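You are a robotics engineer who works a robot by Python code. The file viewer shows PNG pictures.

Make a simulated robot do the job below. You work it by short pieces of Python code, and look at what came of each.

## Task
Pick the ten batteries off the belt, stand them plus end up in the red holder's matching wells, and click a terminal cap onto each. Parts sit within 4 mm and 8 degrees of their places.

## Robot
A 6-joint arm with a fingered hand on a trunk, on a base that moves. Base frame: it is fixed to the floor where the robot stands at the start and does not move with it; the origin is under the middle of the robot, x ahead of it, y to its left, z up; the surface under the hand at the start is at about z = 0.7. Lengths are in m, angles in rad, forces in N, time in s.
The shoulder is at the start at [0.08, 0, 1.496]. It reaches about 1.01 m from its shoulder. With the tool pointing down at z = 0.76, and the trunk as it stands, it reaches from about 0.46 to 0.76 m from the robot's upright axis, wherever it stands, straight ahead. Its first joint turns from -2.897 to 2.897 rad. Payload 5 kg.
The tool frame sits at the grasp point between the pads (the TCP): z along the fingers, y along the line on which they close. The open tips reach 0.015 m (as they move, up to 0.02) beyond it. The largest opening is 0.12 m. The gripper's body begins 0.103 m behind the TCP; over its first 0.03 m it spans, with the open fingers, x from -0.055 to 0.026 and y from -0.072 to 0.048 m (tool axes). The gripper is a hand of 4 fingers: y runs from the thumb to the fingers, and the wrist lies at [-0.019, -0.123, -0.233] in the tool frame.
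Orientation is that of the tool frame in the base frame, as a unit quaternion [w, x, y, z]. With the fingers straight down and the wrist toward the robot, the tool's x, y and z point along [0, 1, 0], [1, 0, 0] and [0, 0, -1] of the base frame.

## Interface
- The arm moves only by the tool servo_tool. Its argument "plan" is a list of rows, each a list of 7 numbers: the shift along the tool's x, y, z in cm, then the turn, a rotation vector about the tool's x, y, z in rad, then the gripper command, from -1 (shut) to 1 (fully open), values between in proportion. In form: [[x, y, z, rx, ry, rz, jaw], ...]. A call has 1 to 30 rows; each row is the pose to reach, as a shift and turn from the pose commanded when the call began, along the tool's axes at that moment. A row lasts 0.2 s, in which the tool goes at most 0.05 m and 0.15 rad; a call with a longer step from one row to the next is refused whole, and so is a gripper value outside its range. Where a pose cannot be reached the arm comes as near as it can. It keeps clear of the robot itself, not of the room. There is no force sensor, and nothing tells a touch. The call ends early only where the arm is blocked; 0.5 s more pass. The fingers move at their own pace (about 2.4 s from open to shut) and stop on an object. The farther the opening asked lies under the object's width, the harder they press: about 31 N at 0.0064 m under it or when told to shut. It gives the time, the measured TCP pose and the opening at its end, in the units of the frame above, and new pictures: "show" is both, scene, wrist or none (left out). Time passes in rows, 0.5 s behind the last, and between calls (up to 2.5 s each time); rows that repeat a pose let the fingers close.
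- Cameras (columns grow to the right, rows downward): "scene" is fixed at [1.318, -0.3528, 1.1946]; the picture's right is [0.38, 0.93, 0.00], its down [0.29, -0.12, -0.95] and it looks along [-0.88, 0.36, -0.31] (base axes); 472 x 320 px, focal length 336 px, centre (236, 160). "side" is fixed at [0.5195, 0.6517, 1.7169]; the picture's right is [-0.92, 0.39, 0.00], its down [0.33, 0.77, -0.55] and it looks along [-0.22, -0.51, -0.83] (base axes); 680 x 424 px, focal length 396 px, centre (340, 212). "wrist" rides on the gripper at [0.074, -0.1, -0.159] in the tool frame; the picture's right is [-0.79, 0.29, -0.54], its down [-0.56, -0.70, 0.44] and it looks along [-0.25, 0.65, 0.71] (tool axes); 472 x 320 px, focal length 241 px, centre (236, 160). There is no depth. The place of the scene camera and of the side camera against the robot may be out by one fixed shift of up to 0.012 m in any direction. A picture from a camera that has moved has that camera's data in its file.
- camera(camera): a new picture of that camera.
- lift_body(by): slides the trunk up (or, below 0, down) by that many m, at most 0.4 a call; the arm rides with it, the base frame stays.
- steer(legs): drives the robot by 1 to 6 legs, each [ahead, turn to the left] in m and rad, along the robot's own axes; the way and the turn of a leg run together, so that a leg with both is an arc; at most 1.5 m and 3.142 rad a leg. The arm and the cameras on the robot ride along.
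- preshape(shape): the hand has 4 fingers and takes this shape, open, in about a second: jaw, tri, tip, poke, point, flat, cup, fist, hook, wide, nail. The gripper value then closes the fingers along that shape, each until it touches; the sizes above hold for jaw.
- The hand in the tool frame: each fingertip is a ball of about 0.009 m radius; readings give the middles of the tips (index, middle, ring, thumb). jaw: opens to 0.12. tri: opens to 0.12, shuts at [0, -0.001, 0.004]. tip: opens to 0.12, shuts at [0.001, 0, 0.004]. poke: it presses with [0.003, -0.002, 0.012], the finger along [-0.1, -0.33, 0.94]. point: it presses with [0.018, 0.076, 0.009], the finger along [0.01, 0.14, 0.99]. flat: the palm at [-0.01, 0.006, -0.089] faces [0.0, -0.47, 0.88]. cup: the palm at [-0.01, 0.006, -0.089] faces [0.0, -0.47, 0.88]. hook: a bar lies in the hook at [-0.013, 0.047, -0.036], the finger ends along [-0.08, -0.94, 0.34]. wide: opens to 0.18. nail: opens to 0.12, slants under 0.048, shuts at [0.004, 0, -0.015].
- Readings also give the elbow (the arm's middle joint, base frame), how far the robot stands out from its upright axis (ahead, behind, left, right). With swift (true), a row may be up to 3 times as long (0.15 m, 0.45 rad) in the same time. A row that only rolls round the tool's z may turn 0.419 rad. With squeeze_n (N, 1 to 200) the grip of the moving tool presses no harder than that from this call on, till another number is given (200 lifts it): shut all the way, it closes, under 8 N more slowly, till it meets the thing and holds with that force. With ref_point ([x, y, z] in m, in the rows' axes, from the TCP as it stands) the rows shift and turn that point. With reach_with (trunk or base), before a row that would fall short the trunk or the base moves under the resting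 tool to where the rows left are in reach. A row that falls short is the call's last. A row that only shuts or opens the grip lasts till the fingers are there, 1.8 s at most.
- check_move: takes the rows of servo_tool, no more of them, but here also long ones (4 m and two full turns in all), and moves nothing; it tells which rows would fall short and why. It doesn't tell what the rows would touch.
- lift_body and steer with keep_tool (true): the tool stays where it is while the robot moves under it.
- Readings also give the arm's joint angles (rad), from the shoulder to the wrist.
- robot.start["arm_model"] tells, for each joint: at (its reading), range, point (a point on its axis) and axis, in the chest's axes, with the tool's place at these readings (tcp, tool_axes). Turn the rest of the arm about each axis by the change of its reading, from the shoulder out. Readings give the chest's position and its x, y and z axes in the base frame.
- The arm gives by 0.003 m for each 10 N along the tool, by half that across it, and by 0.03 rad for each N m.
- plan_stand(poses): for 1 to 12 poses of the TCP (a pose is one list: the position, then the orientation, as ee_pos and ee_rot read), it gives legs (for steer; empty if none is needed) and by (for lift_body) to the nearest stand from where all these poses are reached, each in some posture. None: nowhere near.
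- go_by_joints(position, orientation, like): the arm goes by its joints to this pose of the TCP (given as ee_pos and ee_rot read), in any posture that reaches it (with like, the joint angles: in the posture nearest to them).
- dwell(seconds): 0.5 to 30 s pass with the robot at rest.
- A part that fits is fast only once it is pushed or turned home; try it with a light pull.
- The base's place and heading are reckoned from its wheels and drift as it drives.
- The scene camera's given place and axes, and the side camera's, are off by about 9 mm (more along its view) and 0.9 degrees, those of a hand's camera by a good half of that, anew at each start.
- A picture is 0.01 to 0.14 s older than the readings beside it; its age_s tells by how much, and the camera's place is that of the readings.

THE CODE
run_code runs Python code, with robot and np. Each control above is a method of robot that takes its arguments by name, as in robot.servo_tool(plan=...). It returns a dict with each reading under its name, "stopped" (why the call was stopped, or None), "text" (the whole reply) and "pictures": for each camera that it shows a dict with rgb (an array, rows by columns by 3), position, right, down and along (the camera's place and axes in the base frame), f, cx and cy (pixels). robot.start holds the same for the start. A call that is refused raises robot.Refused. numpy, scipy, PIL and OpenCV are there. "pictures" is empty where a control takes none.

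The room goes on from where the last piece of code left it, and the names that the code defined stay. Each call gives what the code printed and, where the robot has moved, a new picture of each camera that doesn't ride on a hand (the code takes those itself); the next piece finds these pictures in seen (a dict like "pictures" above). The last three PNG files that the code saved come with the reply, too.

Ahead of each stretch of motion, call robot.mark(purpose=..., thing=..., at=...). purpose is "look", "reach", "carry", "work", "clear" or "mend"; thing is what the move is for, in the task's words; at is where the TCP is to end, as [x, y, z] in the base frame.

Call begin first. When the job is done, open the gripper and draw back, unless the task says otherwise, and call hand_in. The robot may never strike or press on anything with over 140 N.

Request:
begin()

```text
The code runs in /workdir/runs/start0.
time_s: 0.0
ee_pos: [0.5847, -0.1161, 1.1874]
ee_rot: [0.001, 0.707, 0.707, 0.0]
finger_gap: 0.1197
shape: jaw
fingertips: [[0.0078, 0.068, 0.0036], [-0.014, 0.0692, 0.0048], [-0.0355, 0.0693, -0.0004], [-0.0003, -0.0694, 0.0016]]
joint angles: [0.342, 0.429, 0.0, 2.203, 0.225, -2.004, -0.182]
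elbow: [0.2733, -0.068, 1.1405]
trunk travel left (down, up): [-0.775, 0.065]
robot x, y, heading: [0.0014, 0.0027, -0.001]
stands out: [0.676, 0.296, 0.338, 0.338]
chest position: [0.0008, -0.0, 1.4947]
chest axes: [[1.0, 0.0, -0.0001], [0.0, 1.0, 0.0], [0.0001, 0.0, 1.0]]
at 0 s; pictures: scene, side
```

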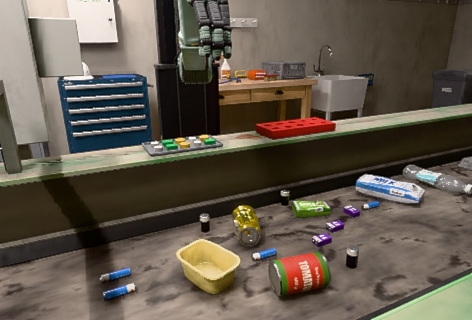

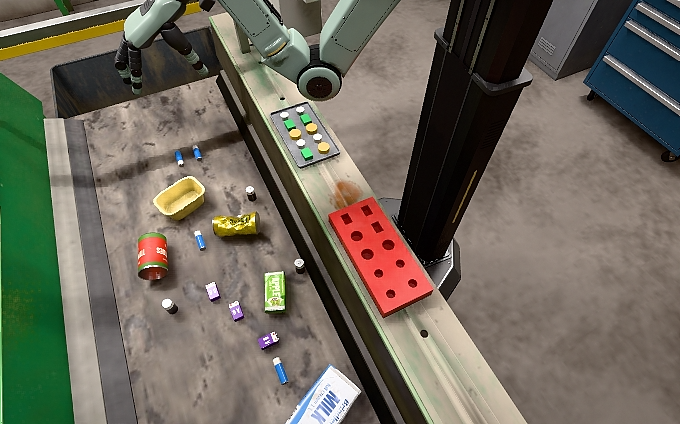

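```python
import json
from PIL import Image
s=robot.start
for k,v in s.items():
    if k not in('pictures',): print(k, v)
for k,p in s['pictures'].items():
    print(k,{a:b for a,b in p.items() if a!='rgb'})
def save(rgb,name,box=None,k=3):
    im=Image.fromarray(rgb)
    if box: im=im.crop(box)
    im=im.resize((int(im.width*k),int(im.height*k)),Image.LANCZOS); im.save(name)
save(s['pictures']['side']['rgb'],'a.png',(120,80,460,424),4)
save(s['pictures']['scene']['rgb'],'b.png',(80,100,472,320),4)
```

```text
stopped None
text time_s: 0.0
ee_pos: [0.5847, -0.1161, 1.1874]
ee_rot: [0.001, 0.707, 0.707, 0.0]
finger_gap: 0.1197
shape: jaw
fingertips: [[0.0078, 0.068, 0.0036], [-0.014, 0.0692, 0.0048], [-0.0355, 0.0693, -0.0004], [-0.0003, -0.0694, 0.0016]]
joint angles: [0.342, 0.429, 0.0, 2.203, 0.225, -2.004, -0.182]
elbow: [0.2733, -0.068, 1.1405]
trunk travel left (down, up): [-0.775, 0.065]
robot x, y, heading: [0.0014, 0.0027, -0.001]
stands out: [0.676, 0.296, 0.338, 0.338]
chest position: [0.0008, -0.0, 1.4947]
chest axes: [[1.0, 0.0, -0.0001], [0.0, 1.0, 0.0], [0.0001, 0.0, 1.0]]
time_s 0.0
ee_pos [0.5847, -0.1161, 1.1874]
ee_rot [0.001, 0.707, 0.707, 0.0]
finger_gap 0.1197
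shape jaw
fingertips [[0.0078, 0.068, 0.0036], [-0.014, 0.0692, 0.0048], [-0.0355, 0.0693, -0.0004], [-0.0003, -0.0694, 0.0016]]
joint angles [0.342, 0.429, 0.0, 2.203, 0.225, -2.004, -0.182]
elbow [0.2733, -0.068, 1.1405]
trunk travel left (down, up) [-0.775, 0.065]
robot x, y, heading [0.0014, 0.0027, -0.001]
stands out [0.676, 0.296, 0.338, 0.338]
chest position [0.0008, -0.0, 1.4947]
chest axes [[1.0, 0.0, -0.0001], [0.0, 1.0, 0.0], [0.0001, 0.0, 1.0]]
arm_model {'at': [0.34261, 0.4297, 0.0, 2.20173, 0.22445, -2.00434, -0.18134], 'range': [[-2.86234, 2.86234], [-1.15192, 2.16421], [0.0, 0.0], [0.03491, 2.56563], [-2.86234, 2.86234], [-2.00713, 2.00713], [-3.00197, 3.00197]], 'point': [[0.0799, 0.0001, 0.1051], [0.0799, 0.0001, 0.0001], [0.1278, -0.017, -0.111], [0.2728, -0.0687, -0.3539], [0.3546, -0.0979, -0.2779], [0.4609, -0.1358, -0.0761], [0.503, -0.1358, -0.132]], 'axis': [[0.0001, 0.0, -1.0], [-0.3359, -0.9419, 0.0], [0.0, 0.0, 0.0], [-0.3359, -0.9419, 0.0], [0.4598, -0.164, 0.8728], [-0.1445, -0.9835, -0.1087], [0.6019, -0.0002, -0.7986]], 'slides': [False, False, False, False, False, False, False], 'tcp': [0.5839, -0.1164, -0.3091], 'tool_axes': [[0.0004, 1.0, 0.0001], [1.0, -0.0004, 0.0001], [0.0001, 0.0001, -1.0]]}
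scene {'position': array([ 1.318 , -0.3528,  1.1946]), 'right': array([0.3754, 0.9269, 0.    ]), 'down': array([ 0.2856, -0.1156, -0.9514]), 'along': array([-0.8818,  0.3571, -0.3081]), 'f': 335.5, 'cx': 236.0, 'cy': 160.0, 'age_s': 0.038}
wrist {'position': array([ 0.4844, -0.0434,  1.3461]), 'right': array([ 0.2868, -0.7893,  0.5429]), 'down': array([-0.7004, -0.5593, -0.4435]), 'along': array([ 0.6537, -0.2531, -0.7132]), 'f': 241.3, 'cx': 236.0, 'cy': 160.0, 'age_s': 0.033}
side {'position': array([0.5195, 0.6517, 1.7169]), 'right': array([-0.9194,  0.3933,  0.    ]), 'down': array([ 0.3274,  0.7653, -0.5541]), 'along': array([-0.2179, -0.5095, -0.8324]), 'f': 396.2, 'cx': 340.0, 'cy': 212.0, 'age_s': 0.025}
at 0 s; pictures: a.png, b.png
```

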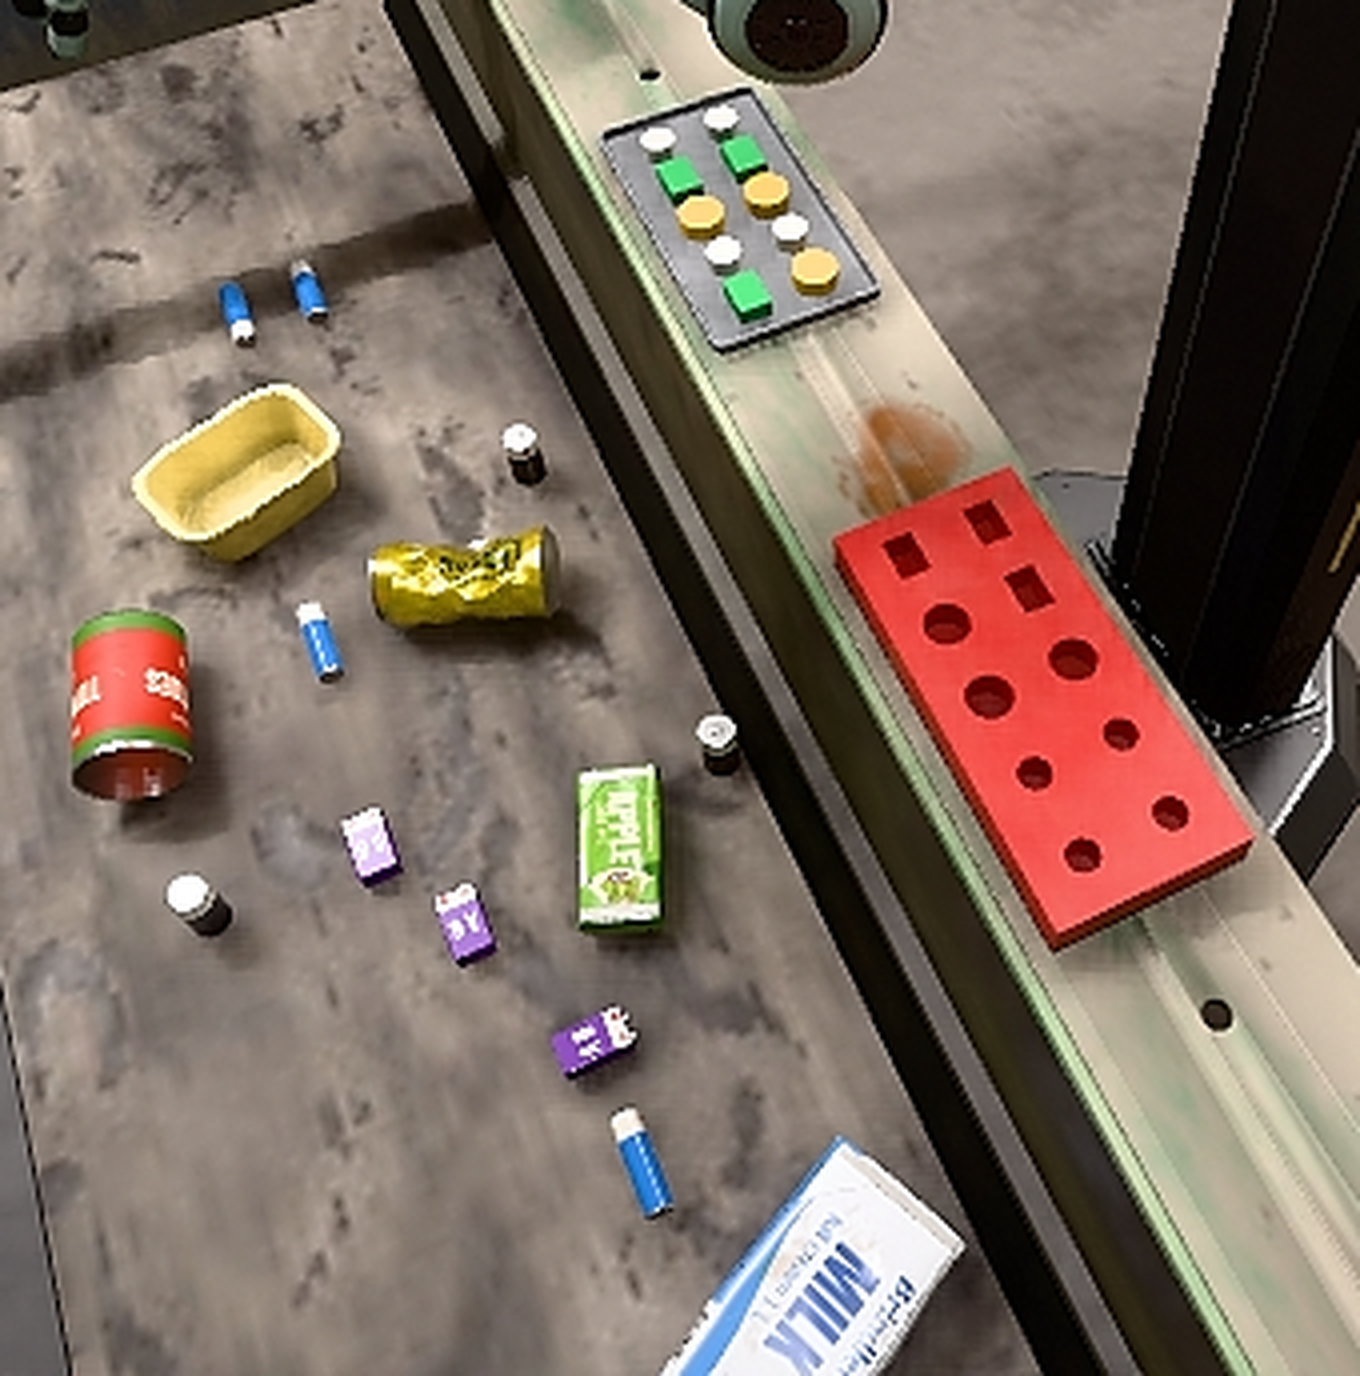

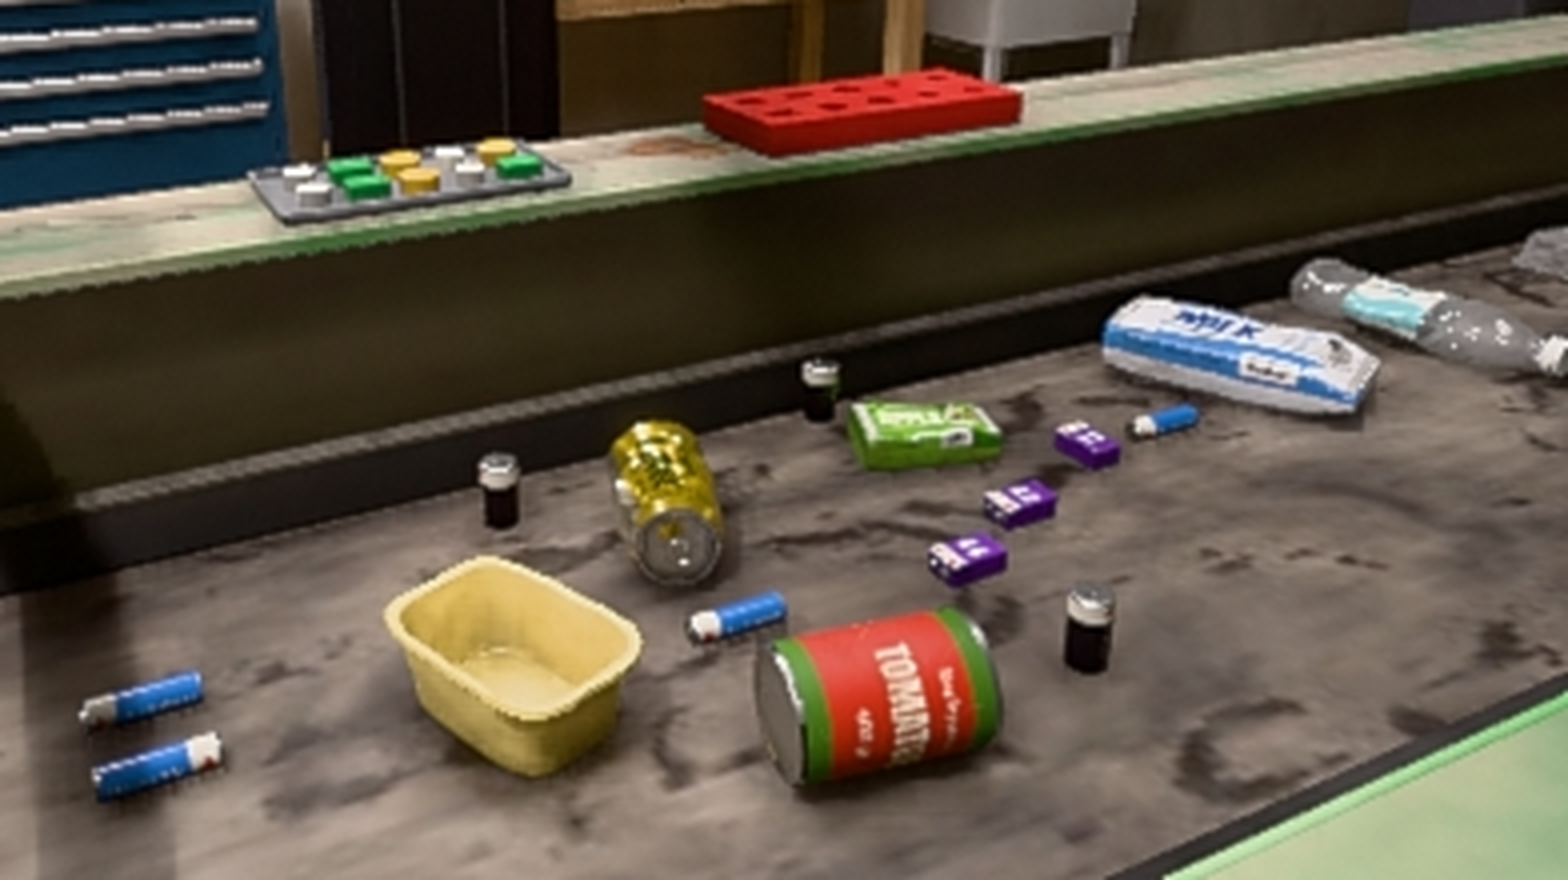

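```python
r1=robot.camera(camera='side'); r2=robot.camera(camera='wrist'); r3=robot.camera(camera='scene')
print(r1['text'])
print(r1.keys())
a=r1['pictures']['side']['rgb'].astype(float); b=s['pictures']['side']['rgb'].astype(float)
print(np.abs(a-b).mean(), np.abs(a-b).max())
save(r2['pictures']['wrist']['rgb'],'a.png',None,3)
save(r1['pictures']['side']['rgb'],'b.png',None,2)
save(r3['pictures']['scene']['rgb'],'c.png',None,3)
```

```text
taken
dict_keys(['stopped', 'text', 'taken', 'pictures'])
0.7997537458379578 5.0
at 0 s; pictures: a.png, b.png, c.png
```

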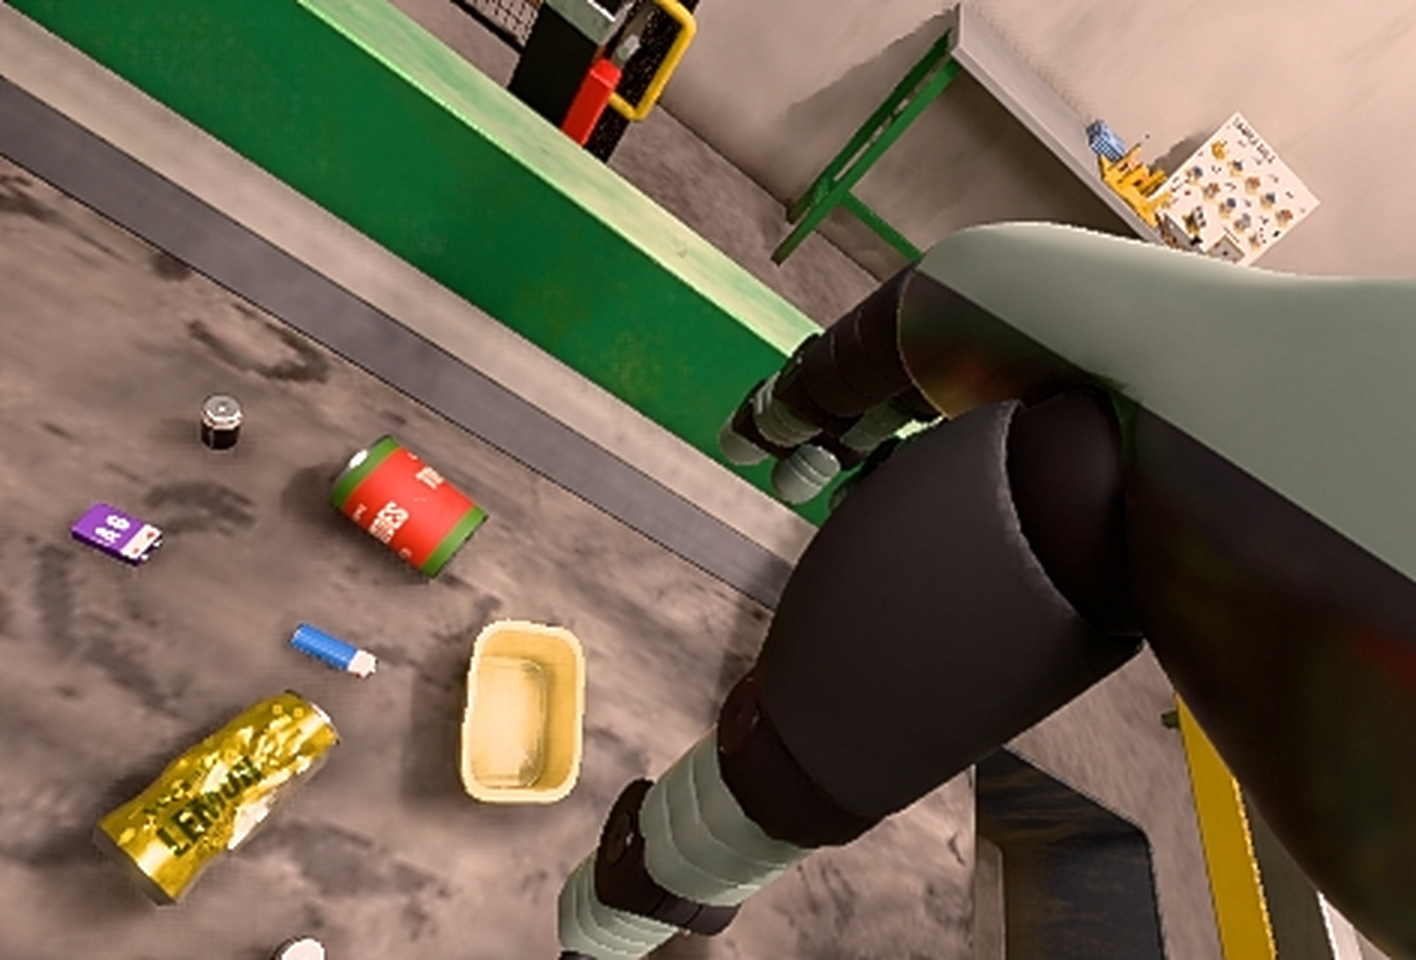

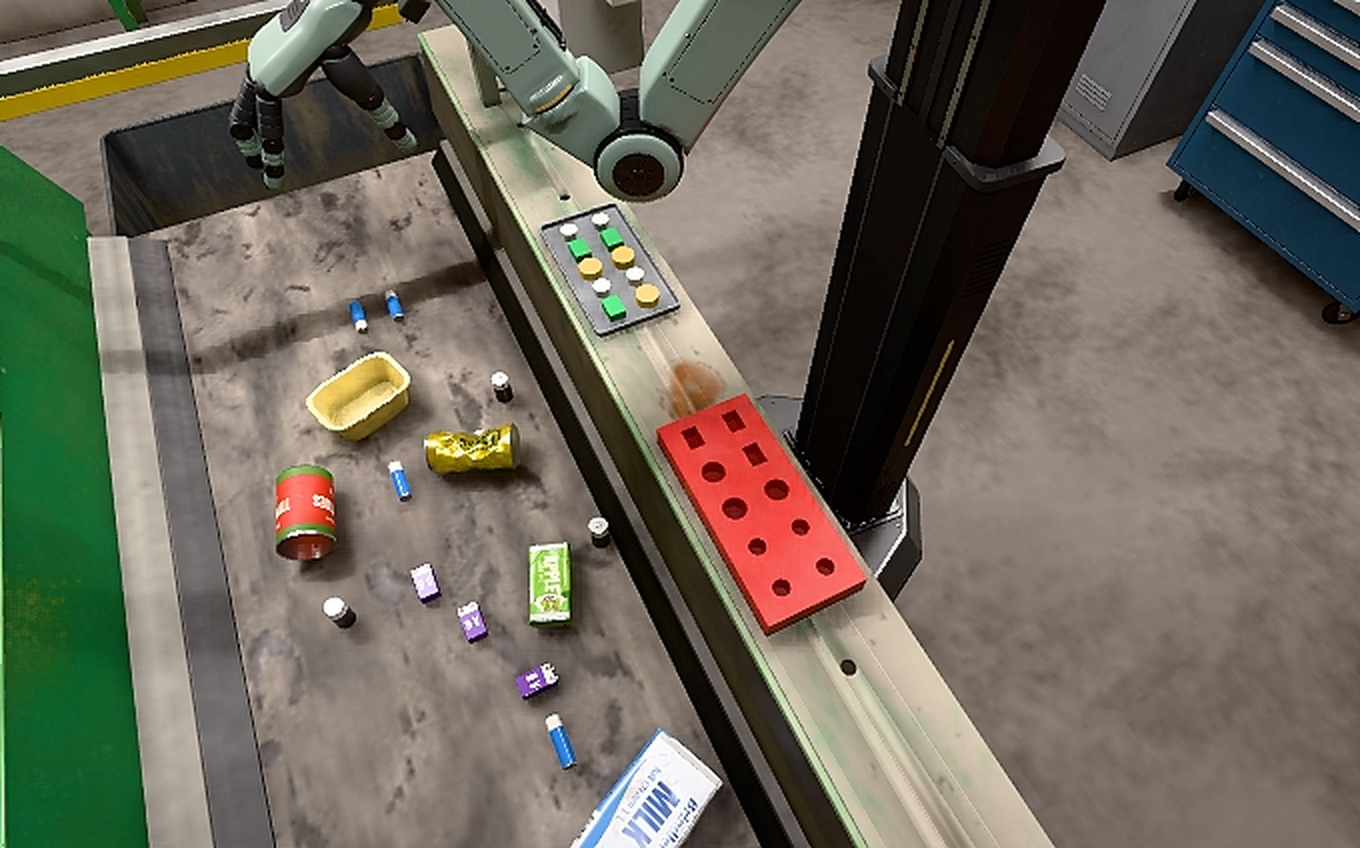

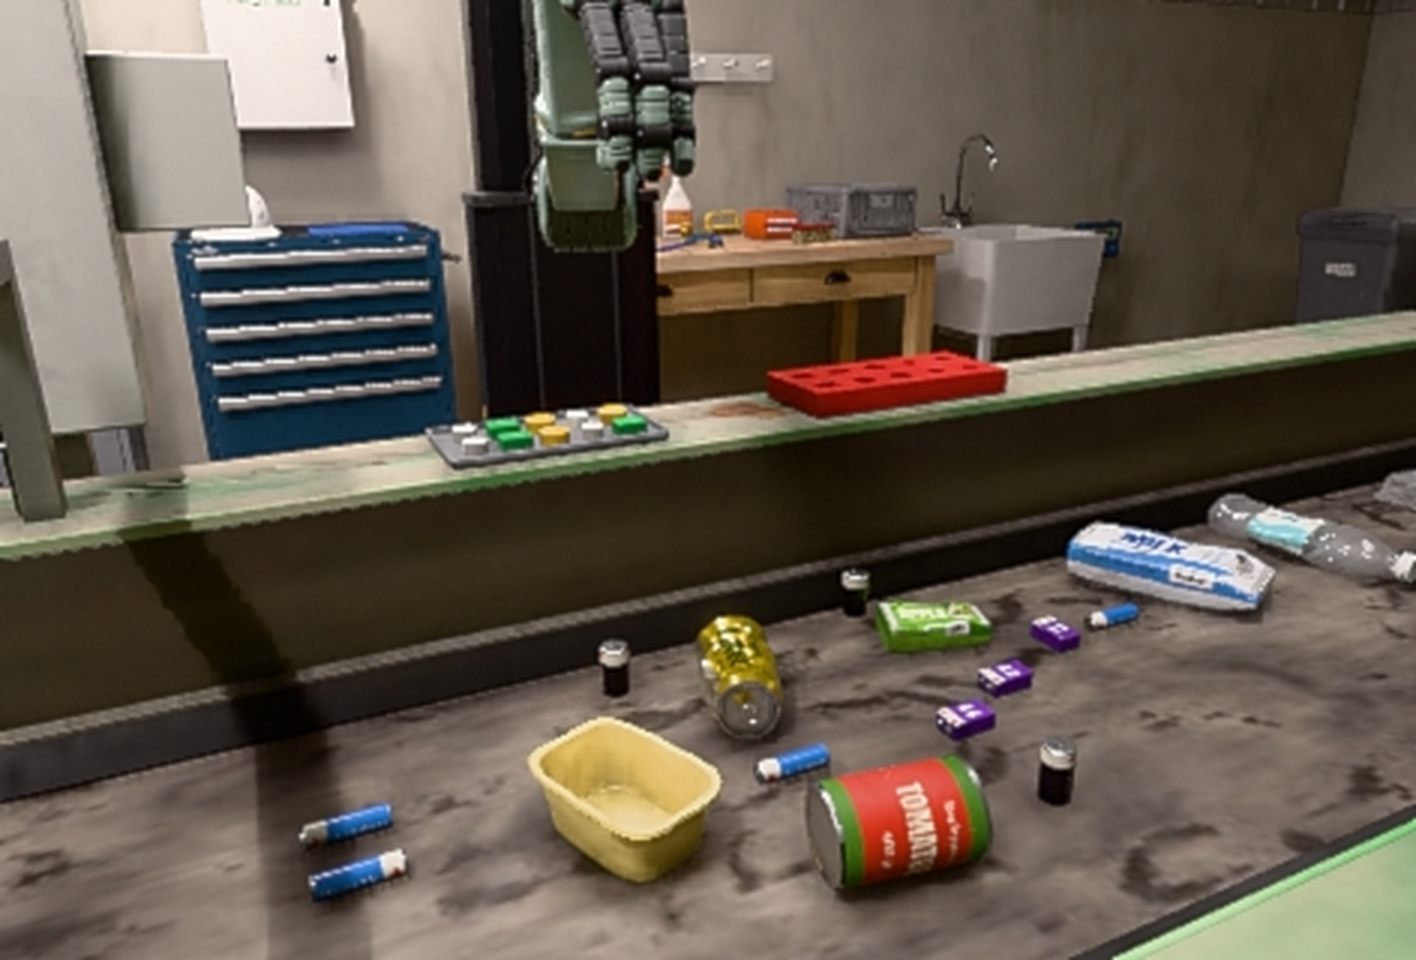

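```python
from scipy.spatial.transform import Rotation as Rot
from scipy.optimize import least_squares
import cv2
np.set_printoptions(precision=4,suppress=True,linewidth=160)
def ray(c,u,v):
    d=np.array(c['along'])+np.array(c['right'])*(u-c['cx'])/c['f']+np.array(c['down'])*(v-c['cy'])/c['f']
    return np.array(c['position']),d/np.linalg.norm(d)
def proj(c,P):
    d=np.array(P,float)-np.array(c['position']); z=d@np.array(c['along'])
    return np.stack([c['cx']+c['f']*(d@np.array(c['right']))/z, c['cy']+c['f']*(d@np.array(c['down']))/z],-1)
def onz(c,u,v,z):
    o,d=ray(c,u,v); return o+d*(z-o[2])/d[2]
def tri(obs):
    A=np.zeros((3,3));b=np.zeros(3);rs=[]
    for c,u,v in obs:
        o,d=ray(c,u,v);M=np.eye(3)-np.outer(d,d);A+=M;b+=M@o;rs.append((o,M))
    P=np.linalg.solve(A,b);return P,[round(float(np.linalg.norm(M@(P-o))),4) for o,M in rs]
S0=s['pictures']['side'];C0=s['pictures']['scene'];W0=s['pictures']['wrist']
sd=lambda X,Y:(S0,120+X/4,80+Y/4)
sc=lambda X,Y:(C0,80+X/4,100+Y/4)
wr=lambda X,Y:(W0,X/3,Y/3)
F={'h1':[sd(836,538),sc(768,121)],'h2':[sd(1010,467),sc(703,96)],'h3':[sd(1253,840),sc(942,68)],'h4':[sd(1055,938),sc(1022,88)],
't1':[sd(601,133),sc(283,217)],'t2':[sd(750,90),sc(249,174)],'t3':[sd(880,290),sc(530,143)],'t4':[sd(720,348),sc(572,175)],
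'C1':[sd(520,438),sc(498,462)],'C2':[sd(716,731),sc(820,365)],'C3':[sd(188,890),sc(1091,595),wr(221,408)],
'A1':[sd(237,312),sc(157,765)],'A2':[sd(309,291),sc(141,701)],'A3':[sd(320,642),sc(738,618),wr(333,650)],'A4':[sd(642,1163),sc(1163,421)],
'N1':[sd(371,843),sc(968,550),wr(115,530)],'N2':[sd(465,920),sc(1020,495)],'N3':[sd(594,1040),sc(1088,438)],
'capw1':[sd(657,139),sc(314,188)],'capg3':[sd(748,293),sc(519,160)],'capy3':[sd(815,268),sc(497,146)]}
for k,o in F.items(): print(k,*tri(o))
```

```text
h1 [0.3427 0.1732 0.9423] [0.0008, 0.0008]
h2 [0.2269 0.1672 0.9419] [0.0004, 0.0004]
h3 [0.2166 0.4334 0.947 ] [0.0007, 0.0007]
h4 [0.3337 0.4396 0.9484] [0.0012, 0.0012]
t1 [ 0.3616 -0.2346  0.9131] [0.0032, 0.0032]
t2 [ 0.2434 -0.2408  0.9133] [0.0009, 0.0009]
t3 [ 0.2383 -0.007   0.9199] [0.0047, 0.0047]
t4 [ 0.3518 -0.0072  0.9176] [0.0016, 0.0016]
C1 [ 0.4882 -0.1165  0.7537] [0.0038, 0.0038]
C2 [0.4358 0.1751 0.7594] [0.003, 0.003]
C3 [0.7848 0.1485 0.7574] [0.0077, 0.0078, 0.0025]
A1 [ 0.669  -0.3655  0.7117] [0.0077, 0.0077]
A2 [ 0.6083 -0.3692  0.7098] [0.0061, 0.0061]
A3 [ 0.676  -0.0251  0.7184] [0.0075, 0.0079, 0.0052]
A4 [0.5715 0.4093 0.7272] [0.0051, 0.0051]
N1 [0.6756 0.1454 0.7261] [0.0067, 0.007, 0.0042]
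N2 [0.6293 0.2248 0.7289] [0.0057, 0.0057]
N3 [0.576  0.3303 0.7293] [0.0055, 0.0055]
capw1 [ 0.3276 -0.2049  0.9219] [0.0019, 0.0019]
capg3 [ 0.3194 -0.0398  0.9247] [0.0007, 0.0007]
capy3 [ 0.27   -0.043   0.9251] [0.0006, 0.0006]
at 0 s; pictures: none, as the robot has not moved
```

```python
import time
AM=s['arm_model']
JI=[0,1,3,4,5,6]
q0=np.array(AM['at'])[JI];QR=np.array(AM['range'])[JI]
JP=np.array(AM['point'])[JI];JA=np.array(AM['axis'])[JI];JA=JA/np.linalg.norm(JA,axis=1)[:,None]
TCP0=np.array(AM['tcp']);R0=np.array(AM['tool_axes']).T
u_,_,v_=np.linalg.svd(R0);R0=u_@v_
def rv(a): return cv2.Rodrigues(np.asarray(a,float))[0]
def fk(q,full=False):
    R=np.eye(3);t=np.zeros(3);pts=[];axs=[]
    for i in range(6):
        pts.append(R@JP[i]+t);axs.append(R@JA[i])
        Ri=rv(JA[i]*(q[i]-q0[i]));ti=JP[i]-Ri@JP[i]
        t=R@ti+t;R=R@Ri
    if full: return R@TCP0+t,R@R0,np.array(pts),np.array(axs)
    return R@TCP0+t,R@R0
p,R,pts,axs=fk(np.zeros(6),True);print(p,R,pts,axs,sep='\n')
WT=R0.T@(JP[4]-TCP0);print('wrist in tool',WT,'j7 axis in tool',R0.T@JA[5])
PZ,RZ,PTZ,AXZ=fk(np.zeros(6),True)
L1=np.linalg.norm(PTZ[2]-PTZ[1]);L2=np.linalg.norm(PTZ[4]-PTZ[2])
a1=np.arctan2((PTZ[2]-PTZ[1])[0],-(PTZ[2]-PTZ[1])[2]);a2=np.arctan2((PTZ[4]-PTZ[2])[0],-(PTZ[4]-PTZ[2])[2])
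print(L1,L2,a1,a2)
def q2R(q): return Rot.from_quat([q[1],q[2],q[3],q[0]]).as_matrix()
def R2q(R):
    x,y,z,w=Rot.from_matrix(R).as_quat();return [float(w),float(x),float(y),float(z)]
print(robot.check_move(plan=[[0,-30,20,0,0,0,1]])['text'])
```

```text
[ 0.038   0.0194 -1.0071]
[[-0.0001  0.7987 -0.6017]
 [ 1.      0.0001 -0.0001]
 [-0.0001 -0.6017 -0.7987]]
[[ 0.0799  0.0001  0.1051]
 [ 0.0799  0.0001  0.0001]
 [ 0.1186  0.0001 -0.407 ]
 [ 0.0799  0.     -0.5158]
 [ 0.08    0.     -0.747 ]
 [ 0.08    0.     -0.817 ]]
[[ 0.0001  0.     -1.    ]
 [ 0.0001 -1.      0.    ]
 [ 0.0001 -1.      0.    ]
 [ 0.0002 -0.0001 -1.    ]
 [ 0.     -1.      0.0001]
 [ 0.0001 -0.0001 -1.    ]]
wrist in tool [-0.0194 -0.123  -0.233 ] j7 axis in tool [-0.      0.6018  0.7986]
0.4089741434369659 0.3421361221938461 0.0947939238696495 -0.1131383691249938
would fall short: row 1 (row 1: the arm would meet the robot's body; short by 0.092 m and 0.0 rad; another posture of the arm reaches the last pose; with reach_with the robot looks for a place from which the rows are in reach)
fingertips at the last pose, as now bent (base frame): [[0.352, -0.108, 0.983], [0.353, -0.13, 0.982], [0.353, -0.152, 0.987], [0.215, -0.116, 0.985]]
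at 0 s; pictures: scene, side
```

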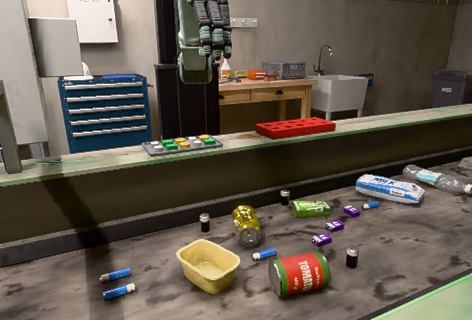

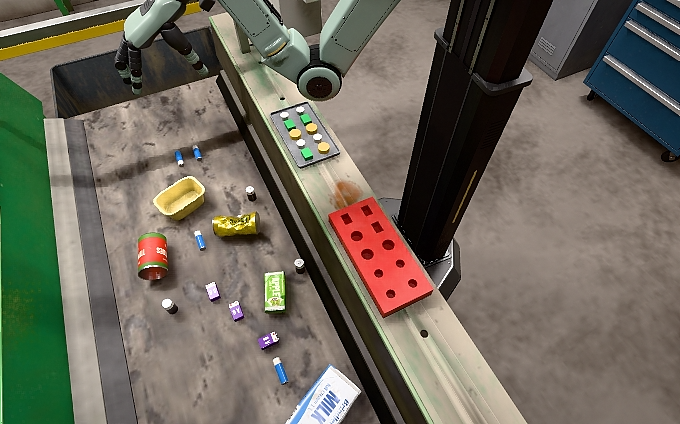

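```python
def Rz(a): c,s_=np.cos(a),np.sin(a);return np.array([[c,-s_,0],[s_,c,0],[0,0,1]])
def Ry(a): c,s_=np.cos(a),np.sin(a);return np.array([[c,0,s_],[0,1,0],[-s_,0,c]])
def Rx(a): c,s_=np.cos(a),np.sin(a);return np.array([[1,0,0],[0,c,-s_],[0,s_,c]])
wrap=lambda a:(a+np.pi)%(2*np.pi)-np.pi
def ik(p,R,chest=(0,0,1.495),head=0.0,lim=True):
    H=Rz(head);p=H.T@(np.array(p)-np.array(chest));R=H.T@R
    w=p+R@WT-np.array([0.08,0,0]);out=[]
    for back in(0,1):
        az=np.arctan2(w[1],w[0]);r=np.hypot(w[0],w[1])
        if back: az=wrap(az+np.pi);r=-r
        d=np.hypot(r,w[2]);c=(d*d-L1*L1-L2*L2)/(2*L1*L2)
        if abs(c)>1: continue
        e=np.arccos(c);q4=e-(a2-a1)
        ph=np.arctan2(r,-w[2]);q2=ph-np.arctan2(L2*np.sin(e),L1+L2*np.cos(e))-a1
        M=(Rz(az)@Ry(-(q2+q4))).T@R@RZ.T
        b=np.arccos(np.clip(M[2,2],-1,1))
        for sg in(1,-1):
            al=np.arctan2(sg*M[1,2],sg*M[0,2]);ga=np.arctan2(sg*M[2,1],-sg*M[2,0])
            q=np.array([-az,q2,q4,-al,-sg*b,-ga])
            if not lim or(np.all(q>QR[:,0])and np.all(q<QR[:,1])): out.append(q)
    return out
print(ik(s['ee_pos'],q2R(s['ee_rot']),s['chest position'],lim=False))
# wells
wl={'n1':(906,556),'n2':(986,522),'n3':(1029,588),'c1':(947,623),'c2':(1073,659),'c3':(989,697),'a1':(1121,734),'a2':(1034,773),'a3':(1170,813),'a4':(1082,855)}
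for k,(X,Y) in wl.items(): print(k,onz(*sd(X,Y),0.945))
s2=lambda X,Y:(S0,X/2,Y/2)
c3=lambda X,Y:(C0,X/3,Y/3)
print('ledge belt edge',[onz(*s2(*a),0.913) for a in[(420,40),(590,350),(865,846)]],[onz(*c3(*a),0.913) for a in[(0,545),(700,440),(1416,343)]])
print('ledge rob edge',[onz(*s2(*a),0.913) for a in[(752,392),(1055,846)]],[onz(*c3(*a),0.913) for a in[(200,463),(1416,312)]])
print('skirt foot',[onz(*s2(*a),0.705) for a in[(433,165),(612,545),(760,846)]],[onz(*c3(*a),0.705) for a in[(0,803),(700,650),(1300,500)]])
print('far skirt foot',[onz(*s2(*a),0.705) for a in[(168,242),(275,846)]])
print('post',tri([s2(490,103),c3(45,518)]))
for k,o in {'tub':[(135,485),(190,545),(338,440),(295,388)],}.items(): print(k,[onz(*sd(*a),0.76) for a in o])
print('can',[onz(*sd(*a),0.735) for a in [(372,583),(560,572)]],'tom',[onz(*sd(*a),0.745) for a in [(130,640),(132,770)]])
print('apple',[onz(*sd(*a),0.74) for a in [(580,770),(658,765),(662,920),(580,923)]],'milk',[onz(*sd(*a),0.76) for a in [(840,1140),(965,1245),(700,1330)]])
```

```text
[array([ 0.3413,  0.4326,  2.2047,  0.2236, -2.0085, -0.1808]), array([ 0.3413,  0.4326,  2.2047, -2.918 ,  2.0085,  2.9608]), array([-2.8003, -2.3445,  2.2047, -0.4183, -0.5171, -3.0497]), array([-2.8003, -2.3445,  2.2047,  2.7233,  0.5171,  0.0919])]
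n1 [0.3113 0.203  0.945 ]
n2 [0.2586 0.1998 0.945 ]
n3 [0.2554 0.2505 0.945 ]
c1 [0.308  0.2531 0.945 ]
c2 [0.2533 0.3016 0.945 ]
c3 [0.3063 0.3046 0.945 ]
a1 [0.2505 0.3528 0.945 ]
a2 [0.3037 0.3549 0.945 ]
a3 [0.2485 0.4033 0.945 ]
a4 [0.3014 0.4059 0.945 ]
ledge belt edge [array([ 0.4127, -0.7874,  0.913 ]), array([0.3712, 0.0074, 0.913 ]), array([0.3354, 0.6445, 0.913 ])] [array([ 0.4589, -0.5832,  0.913 ]), array([0.3844, 0.0164, 0.913 ]), array([0.2827, 1.2631, 0.913 ])]
ledge rob edge [array([0.2072, 0.1508, 0.913 ]), array([0.1782, 0.7117, 0.913 ])] [array([ 0.2803, -0.4577,  0.913 ]), array([0.0629, 1.5869, 0.913 ])]
skirt foot [array([ 0.46 , -0.719,  0.705]), array([0.4213, 0.1812, 0.705 ]), array([0.3971, 0.5959, 0.705 ])] [array([ 0.4766, -0.6178,  0.705 ]), array([ 0.4443, -0.0079,  0.705 ]), array([0.3368, 0.9947, 0.705 ])]
far skirt foot [array([ 0.9514, -0.6964,  0.705 ]), array([0.9022, 0.3798, 0.705 ])]
post (array([ 0.3445, -0.5781,  0.8967]), [0.0017, 0.0017])
tub [array([ 0.76  , -0.1855,  0.76  ]), array([ 0.7317, -0.1159,  0.76  ]), array([ 0.613 , -0.1678,  0.76  ]), array([ 0.6325, -0.2305,  0.76  ])]
can [array([ 0.6212, -0.0505,  0.735 ]), array([ 0.4927, -0.0058,  0.735 ])] tom [array([ 0.7875, -0.0637,  0.745 ]), array([0.8015, 0.0388, 0.745 ])]
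apple [array([0.526 , 0.1541, 0.74  ]), array([0.4766, 0.1712, 0.74  ]), array([0.509 , 0.2745, 0.74  ]), array([0.5575, 0.2559, 0.74  ])] milk [array([0.4571, 0.447 , 0.76  ]), array([0.4143, 0.5261, 0.76  ]), array([0.5644, 0.5082, 0.76  ])]
at 0 s; pictures: none, as the robot has not moved
```

```python
robot.mark(purpose='reach',thing='battery',at=[0.676,-0.025,0.72])
r=robot.preshape(shape='tip');print(r['text'])
LOG=[]
def snap(tag,r,cams=('wrist','side','scene')):
    d={'tag':tag,'r':{k:v for k,v in r.items() if k not in('pictures','text')}}
    for c in cams: d[c]=robot.camera(camera=c)['pictures'][c]
    LOG.append(d);return d
LOG.append({'tag':'start','r':{k:v for k,v in s.items() if k not in('pictures','text')},**s['pictures']})
d=snap('tip',r)
save(d['wrist']['rgb'],'a.png',None,3)
save(d['side']['rgb'],'b.png',(90,0,360,130),5)
save(d['scene']['rgb'],'c.png',(150,0,270,100),8)
```

```text
time_s: 0.9
ee_pos: [0.5845, -0.1161, 1.1875]
ee_rot: [0.001, 0.707, 0.707, 0.0]
finger_gap: 0.1162
shape: tip
fingertips: [[0.0001, 0.0637, 0.0049], [-0.0122, -0.0044, -0.0504], [-0.0325, -0.0098, -0.0638], [0.0003, -0.0697, 0.0016]]
joint angles: [0.342, 0.429, 0.0, 2.203, 0.223, -2.004, -0.182]
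elbow: [0.2733, -0.068, 1.1405]
trunk travel left (down, up): [-0.775, 0.065]
robot x, y, heading: [0.0014, 0.0027, -0.001]
stands out: [0.66, 0.296, 0.338, 0.338]
chest position: [0.0007, -0.0, 1.4947]
chest axes: [[1.0, 0.0, 0.0], [0.0, 1.0, 0.0001], [0.0, -0.0001, 1.0]]
at 1 s; pictures: scene, side, a.png, b.png, c.png
```

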